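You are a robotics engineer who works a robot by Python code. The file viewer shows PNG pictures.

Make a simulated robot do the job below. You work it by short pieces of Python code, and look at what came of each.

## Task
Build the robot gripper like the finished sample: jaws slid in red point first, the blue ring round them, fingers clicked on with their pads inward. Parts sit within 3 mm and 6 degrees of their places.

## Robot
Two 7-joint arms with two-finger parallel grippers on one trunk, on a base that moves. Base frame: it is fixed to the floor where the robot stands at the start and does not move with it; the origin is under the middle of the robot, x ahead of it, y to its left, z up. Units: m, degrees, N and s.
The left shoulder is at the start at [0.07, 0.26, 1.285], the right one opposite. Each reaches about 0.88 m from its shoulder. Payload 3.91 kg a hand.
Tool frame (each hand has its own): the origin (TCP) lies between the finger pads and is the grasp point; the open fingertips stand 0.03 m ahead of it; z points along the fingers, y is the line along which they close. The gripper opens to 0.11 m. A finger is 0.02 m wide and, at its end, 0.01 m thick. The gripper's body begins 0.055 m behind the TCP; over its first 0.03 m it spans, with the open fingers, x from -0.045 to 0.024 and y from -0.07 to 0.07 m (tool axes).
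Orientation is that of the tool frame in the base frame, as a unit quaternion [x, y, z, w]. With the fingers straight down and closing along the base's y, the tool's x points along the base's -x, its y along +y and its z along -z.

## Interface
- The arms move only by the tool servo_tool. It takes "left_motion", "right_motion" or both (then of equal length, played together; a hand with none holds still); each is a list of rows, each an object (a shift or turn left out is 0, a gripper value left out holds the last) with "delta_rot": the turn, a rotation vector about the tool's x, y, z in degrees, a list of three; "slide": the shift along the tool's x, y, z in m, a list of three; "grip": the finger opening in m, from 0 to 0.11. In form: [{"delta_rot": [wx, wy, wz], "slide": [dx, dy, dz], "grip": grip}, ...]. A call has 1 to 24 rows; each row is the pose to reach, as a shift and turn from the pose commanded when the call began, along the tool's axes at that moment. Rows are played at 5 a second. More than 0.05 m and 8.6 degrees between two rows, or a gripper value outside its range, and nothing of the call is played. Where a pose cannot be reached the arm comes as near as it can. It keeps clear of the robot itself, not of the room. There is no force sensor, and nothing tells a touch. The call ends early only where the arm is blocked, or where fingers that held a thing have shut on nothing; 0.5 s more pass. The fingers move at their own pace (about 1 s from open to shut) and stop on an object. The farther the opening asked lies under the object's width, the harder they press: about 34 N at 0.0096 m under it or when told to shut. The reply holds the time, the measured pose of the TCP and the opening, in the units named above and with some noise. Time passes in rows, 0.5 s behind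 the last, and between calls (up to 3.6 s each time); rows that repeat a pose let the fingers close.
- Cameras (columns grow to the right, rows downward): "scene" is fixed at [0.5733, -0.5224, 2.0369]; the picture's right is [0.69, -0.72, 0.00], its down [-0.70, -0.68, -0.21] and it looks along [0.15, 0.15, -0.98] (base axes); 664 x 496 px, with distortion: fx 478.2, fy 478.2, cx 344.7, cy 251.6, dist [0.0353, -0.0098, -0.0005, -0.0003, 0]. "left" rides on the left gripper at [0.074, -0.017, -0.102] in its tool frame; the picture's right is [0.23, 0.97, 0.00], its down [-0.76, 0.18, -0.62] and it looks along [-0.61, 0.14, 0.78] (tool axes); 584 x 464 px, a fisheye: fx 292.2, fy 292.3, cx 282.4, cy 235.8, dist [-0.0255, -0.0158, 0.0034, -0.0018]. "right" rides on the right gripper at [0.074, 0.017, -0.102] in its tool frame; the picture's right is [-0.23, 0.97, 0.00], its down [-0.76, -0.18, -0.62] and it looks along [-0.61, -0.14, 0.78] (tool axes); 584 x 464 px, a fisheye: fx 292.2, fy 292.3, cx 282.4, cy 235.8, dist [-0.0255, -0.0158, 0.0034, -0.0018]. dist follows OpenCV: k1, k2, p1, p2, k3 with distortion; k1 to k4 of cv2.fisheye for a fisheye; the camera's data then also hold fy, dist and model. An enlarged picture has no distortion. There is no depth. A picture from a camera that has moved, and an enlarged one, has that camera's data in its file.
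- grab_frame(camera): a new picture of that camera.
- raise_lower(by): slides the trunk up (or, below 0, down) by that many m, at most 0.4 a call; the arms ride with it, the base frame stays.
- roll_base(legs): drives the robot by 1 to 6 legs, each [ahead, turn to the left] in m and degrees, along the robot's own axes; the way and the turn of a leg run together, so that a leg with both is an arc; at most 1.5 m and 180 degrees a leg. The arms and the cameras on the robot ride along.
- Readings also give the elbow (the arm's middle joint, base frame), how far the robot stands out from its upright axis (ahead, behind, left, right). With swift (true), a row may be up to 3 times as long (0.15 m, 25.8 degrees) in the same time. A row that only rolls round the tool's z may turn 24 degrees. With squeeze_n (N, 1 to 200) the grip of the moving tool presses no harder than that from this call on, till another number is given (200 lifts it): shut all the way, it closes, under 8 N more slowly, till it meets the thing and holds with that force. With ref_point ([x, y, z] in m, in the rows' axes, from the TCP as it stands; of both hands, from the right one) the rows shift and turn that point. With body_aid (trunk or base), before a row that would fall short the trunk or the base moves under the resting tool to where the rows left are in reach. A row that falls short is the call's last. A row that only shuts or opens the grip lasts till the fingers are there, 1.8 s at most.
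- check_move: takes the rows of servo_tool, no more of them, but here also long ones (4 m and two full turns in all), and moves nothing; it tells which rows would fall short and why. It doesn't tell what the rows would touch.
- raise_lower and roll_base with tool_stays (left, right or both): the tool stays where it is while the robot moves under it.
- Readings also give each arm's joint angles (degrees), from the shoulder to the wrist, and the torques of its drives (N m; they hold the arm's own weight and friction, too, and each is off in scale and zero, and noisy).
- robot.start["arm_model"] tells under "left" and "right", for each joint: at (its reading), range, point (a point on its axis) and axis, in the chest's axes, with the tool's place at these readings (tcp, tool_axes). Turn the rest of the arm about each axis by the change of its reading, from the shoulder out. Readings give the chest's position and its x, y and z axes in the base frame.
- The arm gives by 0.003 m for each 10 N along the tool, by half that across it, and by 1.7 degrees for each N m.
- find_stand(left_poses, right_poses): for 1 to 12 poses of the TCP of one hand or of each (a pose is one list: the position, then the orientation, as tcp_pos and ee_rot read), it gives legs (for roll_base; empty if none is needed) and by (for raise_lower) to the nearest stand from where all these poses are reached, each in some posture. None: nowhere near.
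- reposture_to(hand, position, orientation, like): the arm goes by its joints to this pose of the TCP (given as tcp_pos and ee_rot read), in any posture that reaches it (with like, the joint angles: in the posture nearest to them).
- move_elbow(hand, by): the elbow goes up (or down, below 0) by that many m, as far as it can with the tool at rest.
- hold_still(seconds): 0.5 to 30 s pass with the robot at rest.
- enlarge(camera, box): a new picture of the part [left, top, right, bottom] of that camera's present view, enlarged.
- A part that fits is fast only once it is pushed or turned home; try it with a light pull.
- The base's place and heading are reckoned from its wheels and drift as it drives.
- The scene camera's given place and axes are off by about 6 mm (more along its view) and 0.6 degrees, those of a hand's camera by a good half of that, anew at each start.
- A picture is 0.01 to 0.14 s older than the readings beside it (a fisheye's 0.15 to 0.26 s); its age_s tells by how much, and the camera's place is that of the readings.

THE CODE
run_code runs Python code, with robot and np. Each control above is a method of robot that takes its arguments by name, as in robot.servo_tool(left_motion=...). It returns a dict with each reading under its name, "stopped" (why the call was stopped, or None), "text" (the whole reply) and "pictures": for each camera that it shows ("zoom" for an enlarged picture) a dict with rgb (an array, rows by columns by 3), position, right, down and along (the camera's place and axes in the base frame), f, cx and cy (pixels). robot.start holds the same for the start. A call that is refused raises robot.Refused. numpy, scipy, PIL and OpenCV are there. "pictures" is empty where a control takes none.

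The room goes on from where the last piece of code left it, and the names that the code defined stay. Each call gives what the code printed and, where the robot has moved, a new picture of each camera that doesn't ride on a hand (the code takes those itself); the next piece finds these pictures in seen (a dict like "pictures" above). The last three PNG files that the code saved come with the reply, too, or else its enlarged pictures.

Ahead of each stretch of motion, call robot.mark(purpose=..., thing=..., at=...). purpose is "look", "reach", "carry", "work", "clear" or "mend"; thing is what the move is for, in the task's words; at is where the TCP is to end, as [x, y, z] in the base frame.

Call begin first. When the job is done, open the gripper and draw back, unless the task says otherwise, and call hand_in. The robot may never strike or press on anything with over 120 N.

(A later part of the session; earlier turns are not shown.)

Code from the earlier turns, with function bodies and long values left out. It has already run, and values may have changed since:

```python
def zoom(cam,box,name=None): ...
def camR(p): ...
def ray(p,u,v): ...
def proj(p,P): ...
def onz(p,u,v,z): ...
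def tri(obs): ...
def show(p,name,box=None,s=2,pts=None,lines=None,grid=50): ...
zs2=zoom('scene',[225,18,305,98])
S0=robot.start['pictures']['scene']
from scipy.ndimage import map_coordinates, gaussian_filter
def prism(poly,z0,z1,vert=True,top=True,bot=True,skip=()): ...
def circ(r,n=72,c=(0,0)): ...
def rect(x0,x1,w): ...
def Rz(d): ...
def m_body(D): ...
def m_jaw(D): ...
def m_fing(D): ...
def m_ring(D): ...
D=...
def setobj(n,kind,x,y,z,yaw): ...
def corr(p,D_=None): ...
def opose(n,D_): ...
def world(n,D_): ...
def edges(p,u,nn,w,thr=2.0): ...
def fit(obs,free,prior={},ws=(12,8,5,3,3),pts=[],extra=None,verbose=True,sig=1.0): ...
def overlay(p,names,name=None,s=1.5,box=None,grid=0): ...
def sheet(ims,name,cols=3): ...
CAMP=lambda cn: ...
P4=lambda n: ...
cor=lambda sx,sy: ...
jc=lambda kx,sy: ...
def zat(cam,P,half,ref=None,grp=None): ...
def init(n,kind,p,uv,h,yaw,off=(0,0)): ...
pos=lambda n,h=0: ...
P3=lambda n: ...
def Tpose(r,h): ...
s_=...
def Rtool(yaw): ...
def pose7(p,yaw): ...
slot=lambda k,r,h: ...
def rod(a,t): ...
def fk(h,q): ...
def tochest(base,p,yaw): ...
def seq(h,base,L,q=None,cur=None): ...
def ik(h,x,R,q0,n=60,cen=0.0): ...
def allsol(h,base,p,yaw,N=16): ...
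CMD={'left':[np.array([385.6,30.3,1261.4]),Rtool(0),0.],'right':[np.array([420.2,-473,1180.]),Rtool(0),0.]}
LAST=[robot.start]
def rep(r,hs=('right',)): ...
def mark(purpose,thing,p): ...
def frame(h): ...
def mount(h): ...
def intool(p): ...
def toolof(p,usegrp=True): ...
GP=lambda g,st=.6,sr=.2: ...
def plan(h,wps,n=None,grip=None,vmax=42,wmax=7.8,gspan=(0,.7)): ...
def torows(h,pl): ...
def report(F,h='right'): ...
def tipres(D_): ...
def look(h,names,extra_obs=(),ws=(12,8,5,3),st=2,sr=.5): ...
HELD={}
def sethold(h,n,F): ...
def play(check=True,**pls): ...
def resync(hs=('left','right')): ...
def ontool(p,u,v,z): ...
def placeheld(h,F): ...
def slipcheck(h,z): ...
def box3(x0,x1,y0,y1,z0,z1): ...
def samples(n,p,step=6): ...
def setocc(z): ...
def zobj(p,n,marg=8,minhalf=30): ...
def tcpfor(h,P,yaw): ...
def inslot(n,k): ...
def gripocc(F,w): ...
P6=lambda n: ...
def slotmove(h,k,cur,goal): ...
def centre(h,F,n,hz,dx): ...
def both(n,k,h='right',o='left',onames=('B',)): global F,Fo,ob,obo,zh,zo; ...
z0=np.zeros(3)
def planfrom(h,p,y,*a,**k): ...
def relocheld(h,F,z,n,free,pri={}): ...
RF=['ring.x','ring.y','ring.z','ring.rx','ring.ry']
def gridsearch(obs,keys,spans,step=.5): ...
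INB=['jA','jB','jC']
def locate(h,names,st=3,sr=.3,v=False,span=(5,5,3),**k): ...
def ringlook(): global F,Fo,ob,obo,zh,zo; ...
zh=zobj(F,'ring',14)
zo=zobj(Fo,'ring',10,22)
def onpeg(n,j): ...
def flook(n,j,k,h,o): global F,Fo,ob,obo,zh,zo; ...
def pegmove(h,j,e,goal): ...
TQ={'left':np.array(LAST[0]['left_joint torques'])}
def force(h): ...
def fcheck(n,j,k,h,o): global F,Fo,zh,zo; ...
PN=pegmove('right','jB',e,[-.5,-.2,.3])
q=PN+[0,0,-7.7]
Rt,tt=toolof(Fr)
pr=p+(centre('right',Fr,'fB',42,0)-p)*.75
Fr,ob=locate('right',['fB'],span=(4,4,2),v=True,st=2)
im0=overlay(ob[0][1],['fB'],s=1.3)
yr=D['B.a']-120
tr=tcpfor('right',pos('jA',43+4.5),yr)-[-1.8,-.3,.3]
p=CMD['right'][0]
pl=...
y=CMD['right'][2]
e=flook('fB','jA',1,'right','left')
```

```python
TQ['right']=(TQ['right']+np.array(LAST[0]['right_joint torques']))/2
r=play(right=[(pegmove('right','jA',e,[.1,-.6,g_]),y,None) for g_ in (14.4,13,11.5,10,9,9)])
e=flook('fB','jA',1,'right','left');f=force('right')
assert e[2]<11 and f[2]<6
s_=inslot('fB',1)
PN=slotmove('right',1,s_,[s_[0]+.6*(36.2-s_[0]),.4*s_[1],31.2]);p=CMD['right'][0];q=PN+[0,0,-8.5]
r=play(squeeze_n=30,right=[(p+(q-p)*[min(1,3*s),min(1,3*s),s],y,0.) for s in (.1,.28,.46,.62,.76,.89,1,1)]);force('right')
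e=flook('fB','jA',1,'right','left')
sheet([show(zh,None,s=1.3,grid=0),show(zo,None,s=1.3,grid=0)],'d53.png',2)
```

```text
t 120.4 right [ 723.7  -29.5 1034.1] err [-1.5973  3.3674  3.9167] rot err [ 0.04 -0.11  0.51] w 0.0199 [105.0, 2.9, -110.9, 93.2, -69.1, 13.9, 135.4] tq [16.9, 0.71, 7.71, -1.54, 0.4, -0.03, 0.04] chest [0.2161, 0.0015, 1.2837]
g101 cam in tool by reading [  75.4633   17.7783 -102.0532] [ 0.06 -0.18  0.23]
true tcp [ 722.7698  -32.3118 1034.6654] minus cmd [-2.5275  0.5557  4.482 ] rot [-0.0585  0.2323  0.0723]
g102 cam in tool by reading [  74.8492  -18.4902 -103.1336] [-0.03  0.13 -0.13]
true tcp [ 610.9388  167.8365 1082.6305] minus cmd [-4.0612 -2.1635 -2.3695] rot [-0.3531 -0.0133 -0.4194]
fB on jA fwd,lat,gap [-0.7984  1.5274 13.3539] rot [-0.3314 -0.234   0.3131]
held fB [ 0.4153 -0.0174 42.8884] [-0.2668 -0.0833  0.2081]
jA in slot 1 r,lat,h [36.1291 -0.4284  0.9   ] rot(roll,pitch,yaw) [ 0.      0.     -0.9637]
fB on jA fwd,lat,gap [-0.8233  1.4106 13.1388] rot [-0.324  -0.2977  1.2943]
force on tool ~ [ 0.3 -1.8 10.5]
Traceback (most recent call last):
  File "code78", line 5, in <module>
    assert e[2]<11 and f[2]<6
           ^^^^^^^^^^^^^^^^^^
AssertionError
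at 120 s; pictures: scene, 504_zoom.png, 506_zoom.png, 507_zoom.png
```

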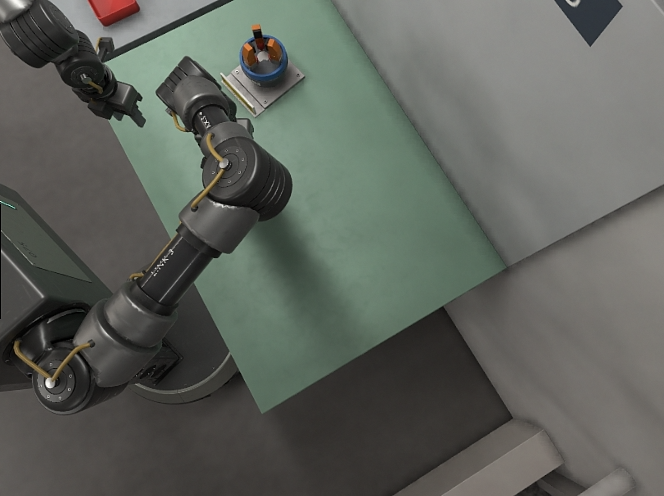

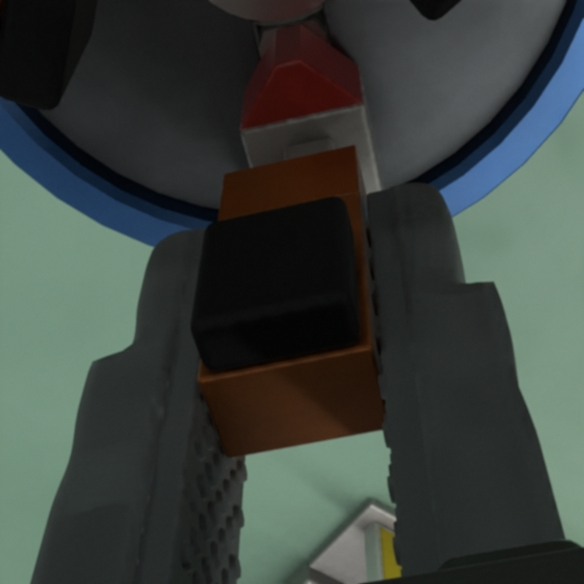

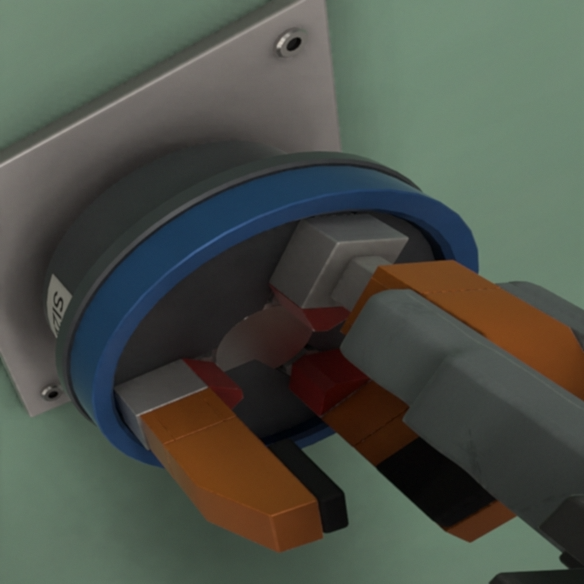

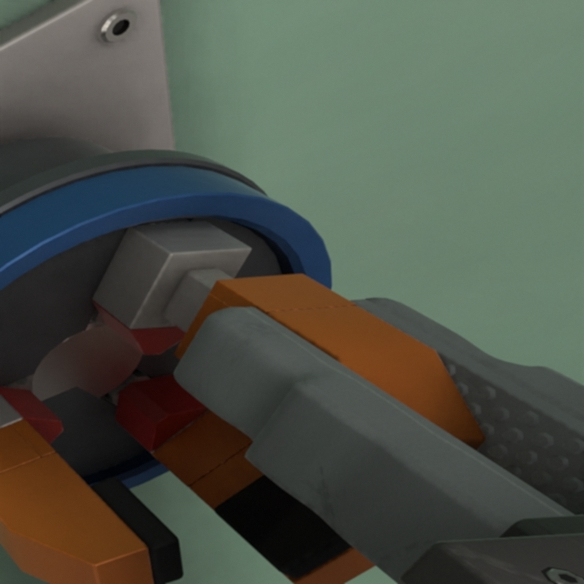

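```python
mark('mend','finger',tcpfor('right',pos('jA',40),y))
r=play(right=[(pegmove('right','jA',z0,g_),y-.4,None) for g_ in ([.2,-.3,2.6],[.5,-.9,2.8],[.8,-1.4,2.8],[.8,-1.5,2.0],[.8,-1.5,.8],[.8,-1.5,.8])])
e=flook('fB','jA',1,'right','left');f=force('right')
sheet([overlay(zh,['fB','jA'],s=1.3),overlay(zo,['fB','jA'],s=1.3)],'d54.png',2)
```

```text
t 121.9 right [ 720.6  -30.7 1030.2] err [-3.0839  1.6317 -0.7833] rot err [0.   0.   0.29] w 0.0199 [104.6, 3.0, -110.7, 93.9, -69.1, 13.2, 136.5] tq [21.28, 2.15, 9.32, -1.89, -0.29, 0.22, 0.0] chest [0.2168, 0.0009, 1.2849]
g103 cam in tool by reading [  73.5856   17.9125 -102.7   ] [-0.09  0.03  0.07]
true tcp [ 720.4985  -31.6135 1030.9052] minus cmd [-3.1854  0.7182 -0.0782] rot [0.0641 0.1737 0.0614]
g104 cam in tool by reading [  73.7985  -16.6193 -101.0665] [-0.04  0.18 -0.11]
true tcp [ 611.5762  168.5214 1082.2865] minus cmd [-3.4238 -1.4786 -2.7135] rot [-0.3884  0.0164 -0.4043]
fB on jA fwd,lat,gap [ 0.2623 -0.6666  9.3544] rot [-0.4331 -0.1654  0.8337]
held fB [ 0.4387 -0.0169 42.8375] [-0.2641 -0.0805  0.2644]
jA in slot 1 r,lat,h [36.0105 -0.4851  0.9   ] rot(roll,pitch,yaw) [ 0.      0.     -0.9733]
fB on jA fwd,lat,gap [ 0.1744 -0.7009  9.4488] rot [-0.3568 -0.1546  0.8992]
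force on tool ~ [ 1.6  0.9 -0.1]
at 122 s; pictures: scene, d54.png
```

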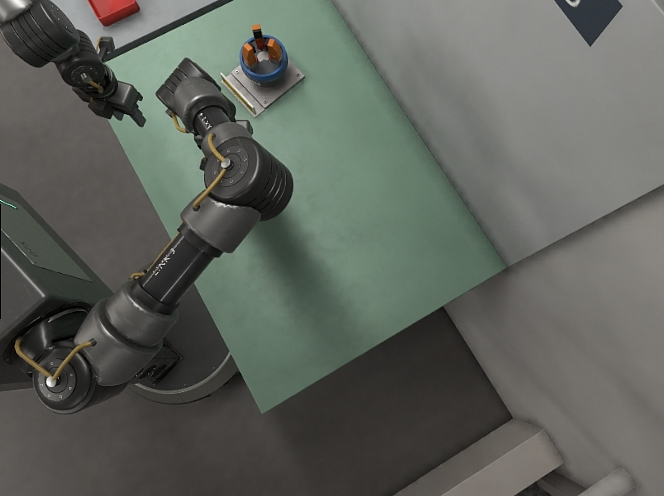

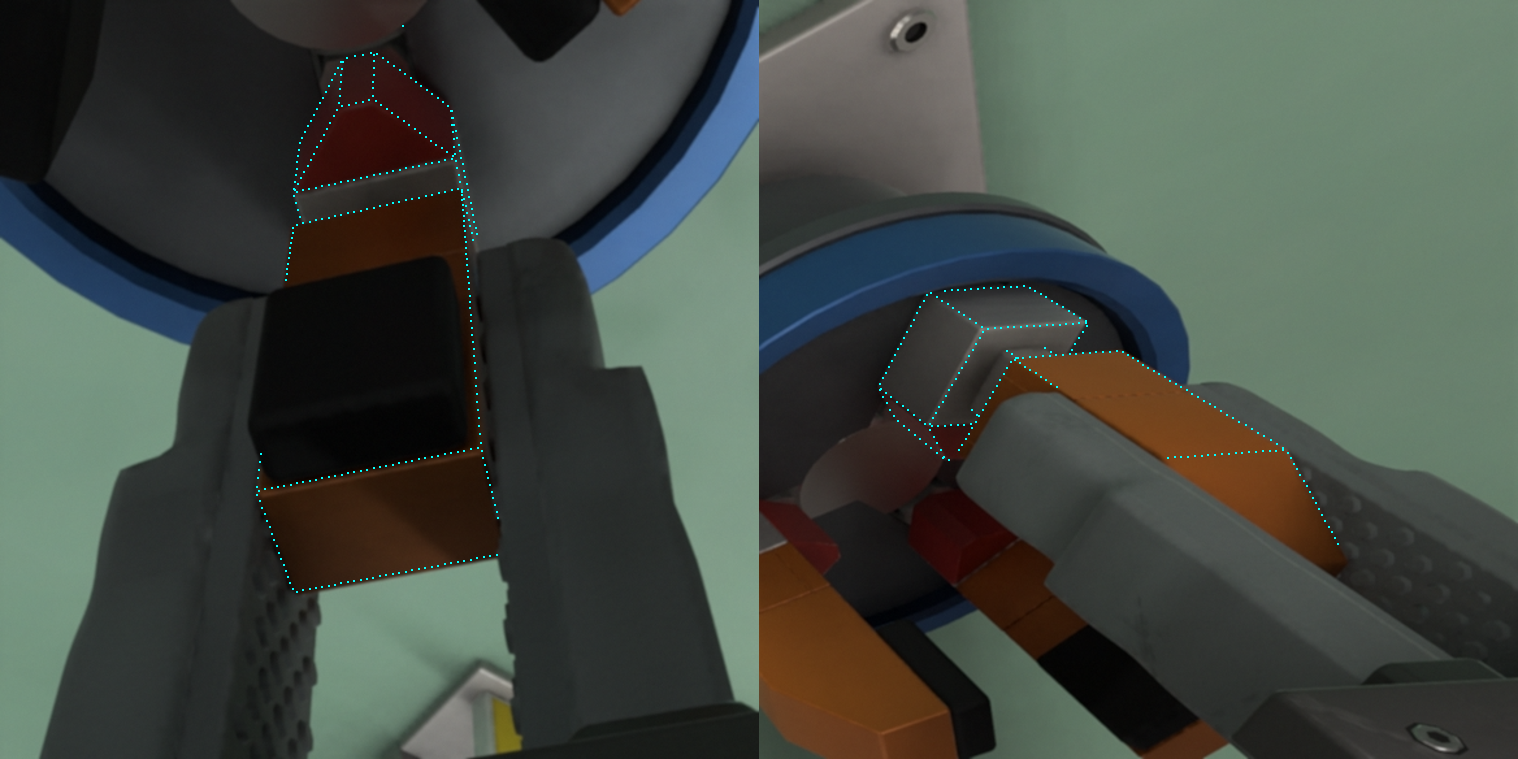

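```python
mark('work','finger',tcpfor('right',pos('jA',30),y))
y=CMD['right'][2]
PN=pegmove('right','jA',e,[0,-.4,.3]);p=CMD['right'][0];q=PN+[0,0,-9]
r=play(squeeze_n=30,right=[(p+(q-p)*[min(1,3*s),min(1,3*s),s],y,0.) for s in (.1,.28,.46,.62,.76,.89,1,1)]);force('right')
e=flook('fB','jA',1,'right','left');ims=[show(zh,None,s=1.2,grid=0),show(zo,None,s=1.2,grid=0)]
assert e[2]<.9
r=play(right=[(PN+[0,0,dz],y,None) for dz in (-4.2,-.4)]);force('right')
r=play(squeeze_n=1.5,right=[(PN+[0,0,dz],y,0.) for dz in (-.2,.1,1,3,5,7,7)]);force('right')
fcheck('fB','jA',1,'right','left')
sheet(ims+[show(zh,None,s=1.2,grid=0),show(zo,None,s=1.2,grid=0)],'d55.png',2)
```

```text
t 123.6 right [ 720.   -30.3 1021.7] err [-4.0176  2.1296  8.8655] rot err [ 0.02 -0.36  0.44] w 0.0198 [103.4, 2.9, -111.1, 93.4, -68.7, 11.9, 136.1] tq [12.45, -0.66, 4.89, -0.37, 0.04, 0.22, 0.02] chest [0.2151, 0.0007, 1.2852]
force on tool ~ [ 1.7 -0.6 20.4]
g105 cam in tool by reading [  74.3914   16.4776 -100.6268] [-0.13 -0.17  0.19]
true tcp [ 720.7605  -31.8433 1021.6602] minus cmd [-3.2571  0.5863  8.8257] rot [ 0.1494 -0.226   0.0803]
g106 cam in tool by reading [  72.6095  -17.7117 -102.6036] [ 0.06  0.02 -0.25]
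true tcp [ 610.0639  168.1122 1082.7748] minus cmd [-4.9361 -1.8878 -2.2252] rot [-0.3735 -0.0599 -0.3822]
fB on jA fwd,lat,gap [-0.124  -0.2186  0.1579] rot [-0.2143  0.1843  0.9183]
held fB [ 0.3575  0.0334 42.7828] [-0.3002  0.0246  0.3351]
jA in slot 1 r,lat,h [36.0082 -0.7172  0.9   ] rot(roll,pitch,yaw) [ 0.      0.     -0.8934]
fB on jA fwd,lat,gap [-0.188  -0.4422  0.315 ] rot [-0.1874  0.3085  0.8866]
t 124.2 right [ 720.3  -30.3 1021.7] err [-3.7176  2.1296  0.2655] rot err [ 0.04 -0.11  0.44] w 0.0198 [103.6, 2.9, -110.9, 93.5, -68.9, 12.2, 136.2] tq [23.16, 2.25, 9.65, -2.59, -0.15, 0.08, -0.08] chest [0.2165, 0.0013, 1.2849]
force on tool ~ [ 0.6  0.5 -2.6]
t 125.8 right [ 722.1  -30.8 1028. ] err [-1.9176  1.6296 -0.8345] rot err [0.17 0.19 0.29] w 0.0198 [104.1, 3.1, -110.4, 93.6, -69.3, 12.9, 136.1] tq [22.9, 1.96, 9.94, -2.75, -0.21, -0.07, -0.04] chest [0.2167, 0.0014, 1.2853]
force on tool ~ [ 0.   0.5 -2.7]
g107 cam in tool by reading [  74.1775   17.5163 -102.6977] [-0.03 -0.08 -0.05]
true tcp [ 721.4809  -31.7358 1027.6649] minus cmd [-2.5367  0.6938 -1.1696] rot [0.1674 0.3232 0.0733]
g108 cam in tool by reading [  73.5313  -18.0962 -100.5693] [ 0.04  0.17 -0.15]
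true tcp [ 611.4059  168.3005 1082.2129] minus cmd [-3.5941 -1.6995 -2.7871] rot [-0.3989  0.0333 -0.3419]
fB on jA fwd,lat,gap [-0.4862 -0.2891  0.9096] rot [-0.1874  0.3085  0.8866]
held fB [ 0.3727 -0.0842 48.0933] [0.1598 0.4238 0.321 ]
at 126 s; pictures: scene, d55.png
```

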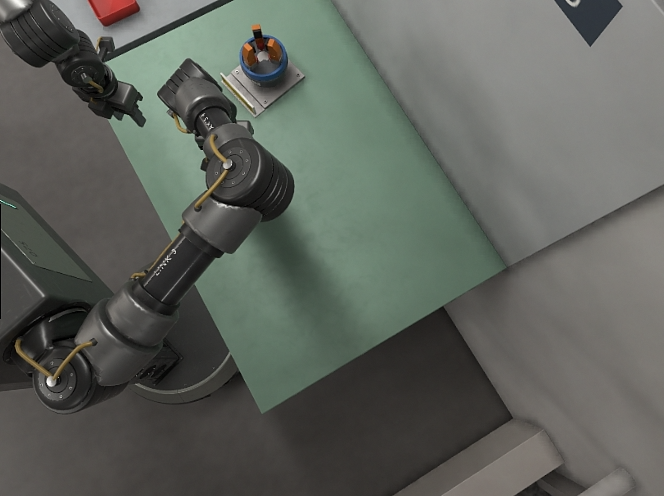

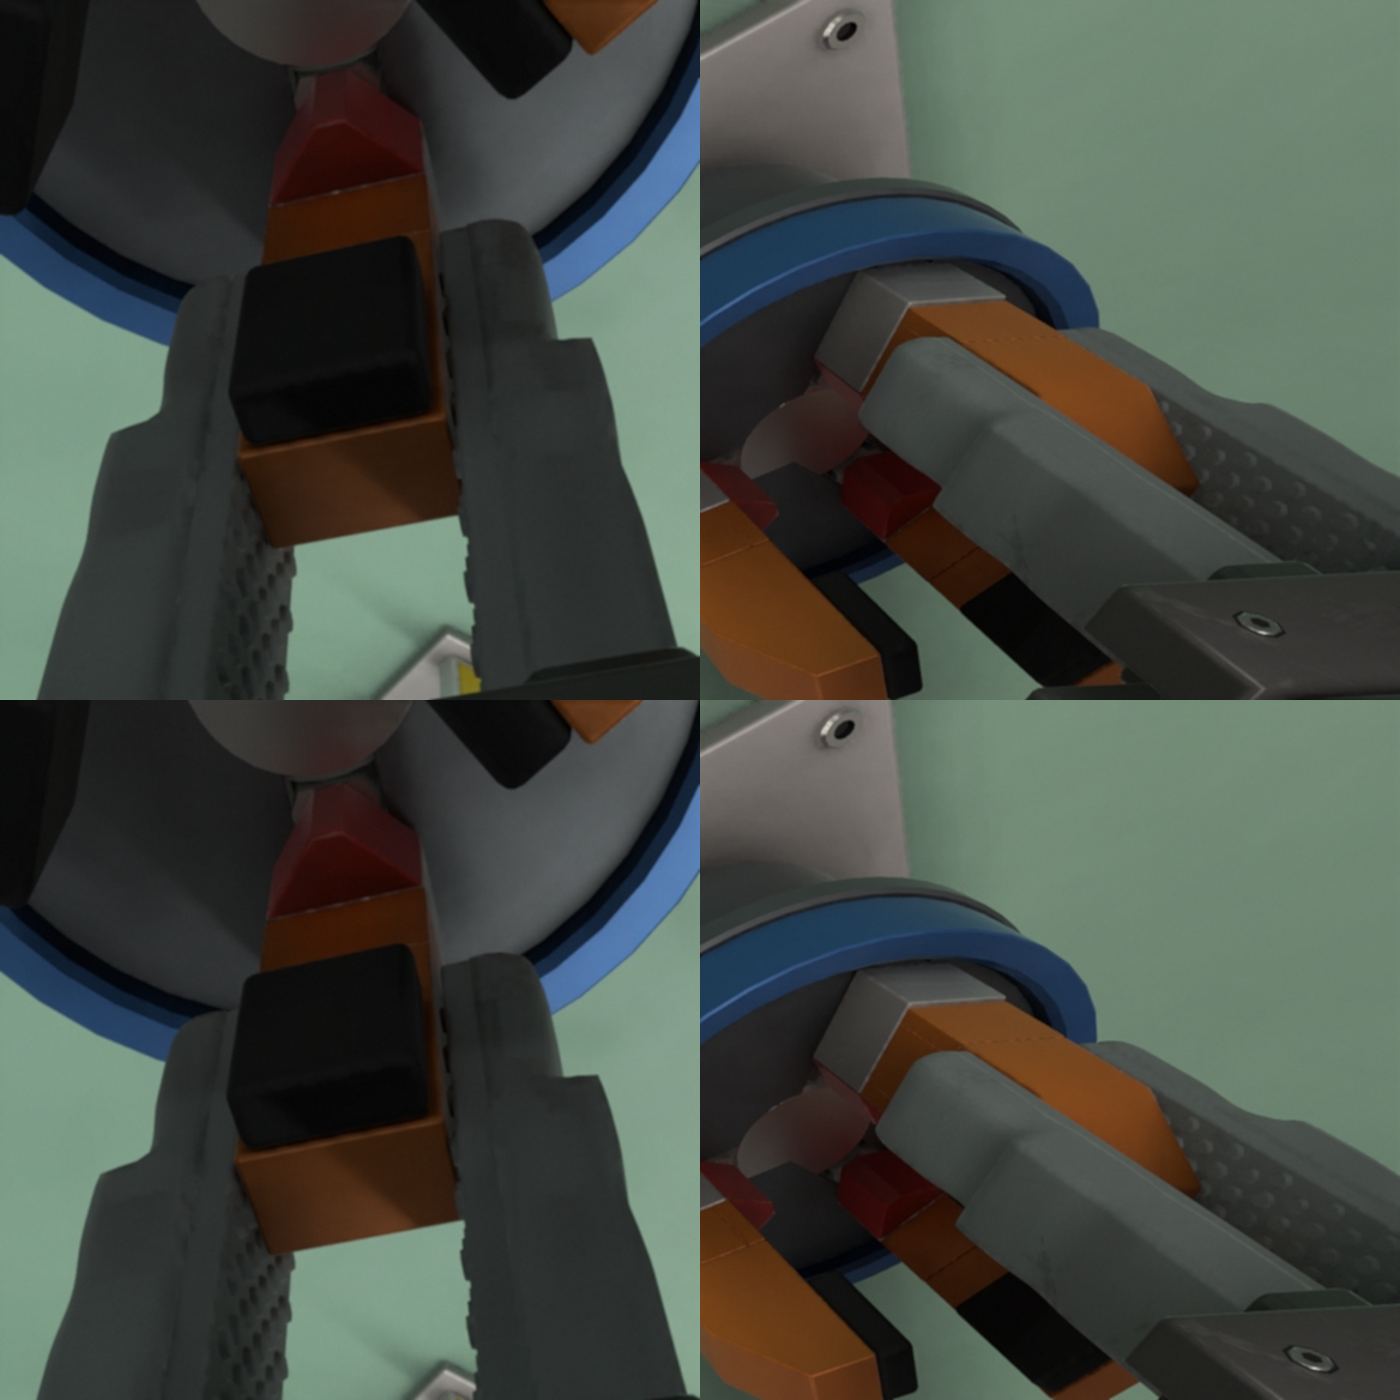

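```python
p,_,y=CMD['right']
mark('clear','finger',[600,-340,1120])
pl=[(p,y,.042)]*3+planfrom('right',p,y,[(p+[0,0,55],y),(np.array([700,-120,1115.]),58),(np.array([600,-340,1120.]),90)],n=12)
r=play(squeeze_n=200,right=pl);del HELD['right'];INB.append('fB')
Fo,obo=locate('left',['B']);zo=zat('left',pos('B',35),72,Fo,Fo['grp']);zo['w']=.04;zs_=zat('scene',pos('B',30),40,S0)
for z in (zo,zs_): setocc(z)
for n,k in (('jC',0),('jA',1),('jB',2),('fA',0),('fB',1),('fC',2)):
    fit([(n,zo),(n,zs_)],P4(n) if n[0]=='j' else P6(n),ws=(6,4,3),verbose=False);inslot(n,k)
fit([('ring',zo),('ring',zs_)],RF,ws=(5,3));print('ring rel',pos('ring')-pos('B'))
zs3=zoom('scene',[225,18,305,98]);print('sample picture change',np.abs(gaussian_filter(zs3['rgb'].astype(float)-zs2['rgb'],(1,1,0))).mean())
sheet([show(zs_,None,s=1.3,grid=0),show(zs3,None,s=1.3,grid=0),overlay(zo,INB,s=1.1),show(zo,None,s=1.1,grid=0)],'d56.png',2)
```

```text
t 129.7 right [ 597.6 -338.5 1117.7] err [-2.4  1.5 -2.3] rot err [ 0.32  0.32 -0.  ] w 0.0418 [129.8, 53.6, -120.8, 136.5, -75.1, 17.5, 79.1] tq [13.01, -7.76, 8.08, -2.99, -0.16, 0.03, 0.05] chest [0.2163, 0.0011, 1.2851]
g109 cam in tool by reading [  73.4419  -18.141  -100.5693] [ 0.05  0.18 -0.16]
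true tcp [ 612.2253  167.5471 1084.278 ] minus cmd [-2.7747 -2.4529 -0.722 ] rot [ 0.015   0.0899 -0.576 ]
jC in slot 0 r,lat,h [36.4094  0.1441  1.3786] rot(roll,pitch,yaw) [ 0.      0.     -0.1662]
jA in slot 1 r,lat,h [36.1554 -0.2324  1.6792] rot(roll,pitch,yaw) [ 0.      0.     -0.3246]
jB in slot 2 r,lat,h [35.4908  0.1183  1.2077] rot(roll,pitch,yaw) [0.     0.     0.1972]
fA in slot 0 r,lat,h [36.2151 -0.0188 30.9638] rot(roll,pitch,yaw) [-0.0679 -0.6583 -0.5509]
fB in slot 1 r,lat,h [36.5179 -0.2376 31.4202] rot(roll,pitch,yaw) [ 0.3642  0.0436 -0.045 ]
fC in slot 2 r,lat,h [36.4228  0.1177 30.9851] rot(roll,pitch,yaw) [-0.167   0.0415  0.2094]
ring.x=695.02(0.05), ring.y=-56.77(0.07), ring.z=948.08(0.08), ring.rx=-0.00(0.11), ring.ry=-0.14(0.13)
[('ring', 'left', 155, 0.47), ('ring', 'scene', 268, 0.29)]
ring rel [0.3456 0.4232 0.3152]
sample picture change 0.9738819883289336
at 130 s; pictures: scene, d56.png
```

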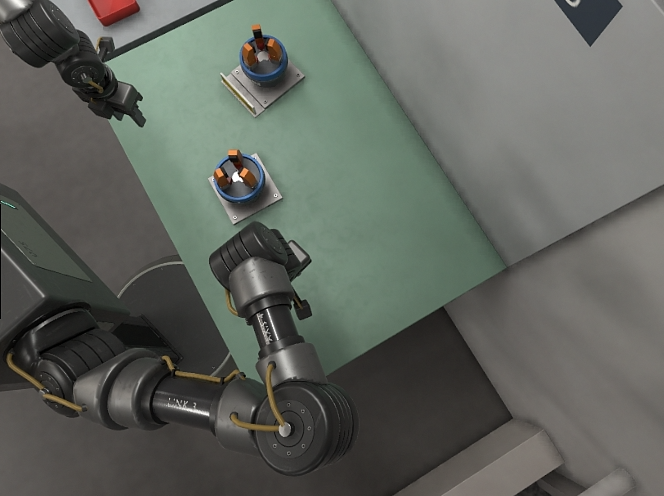

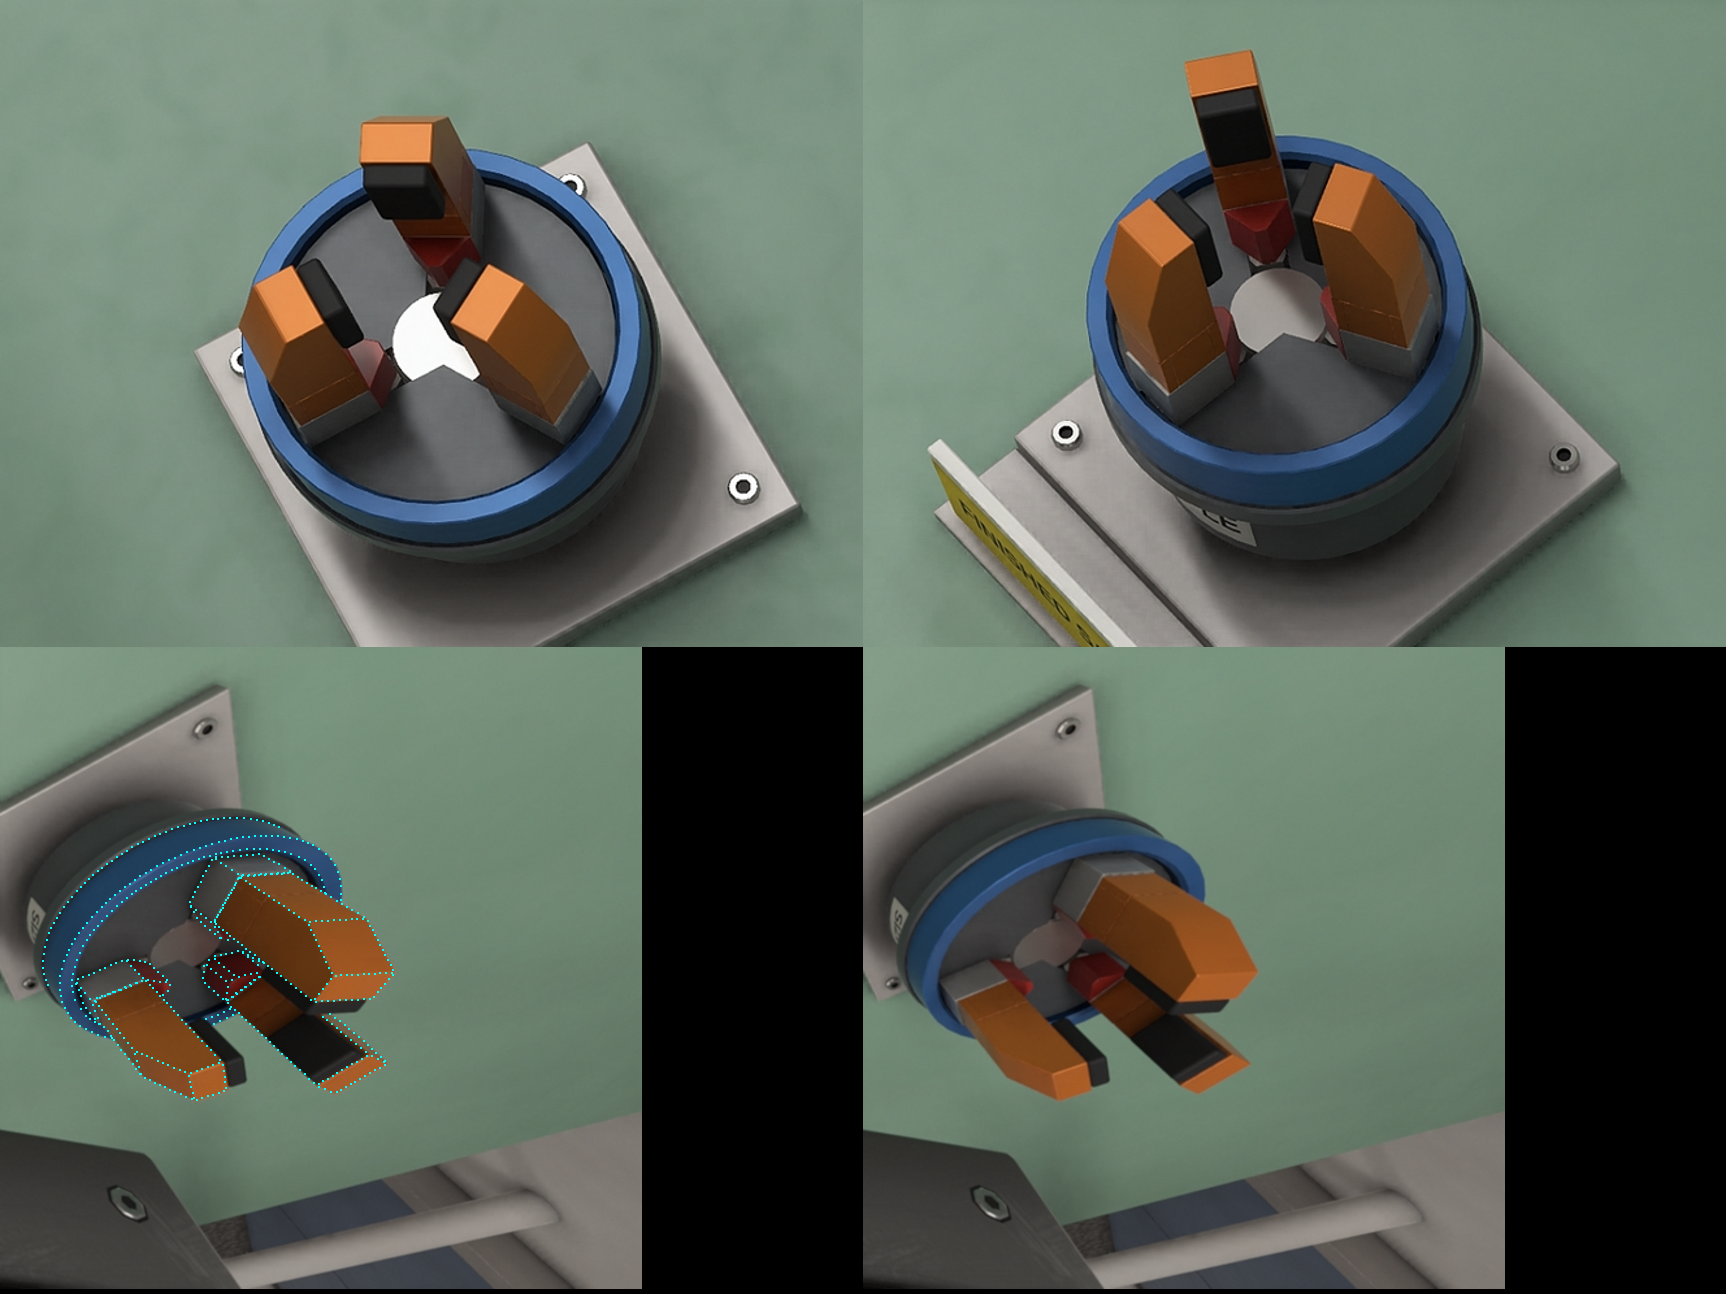

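Request:
hand_in()

```text
Handed in.
```

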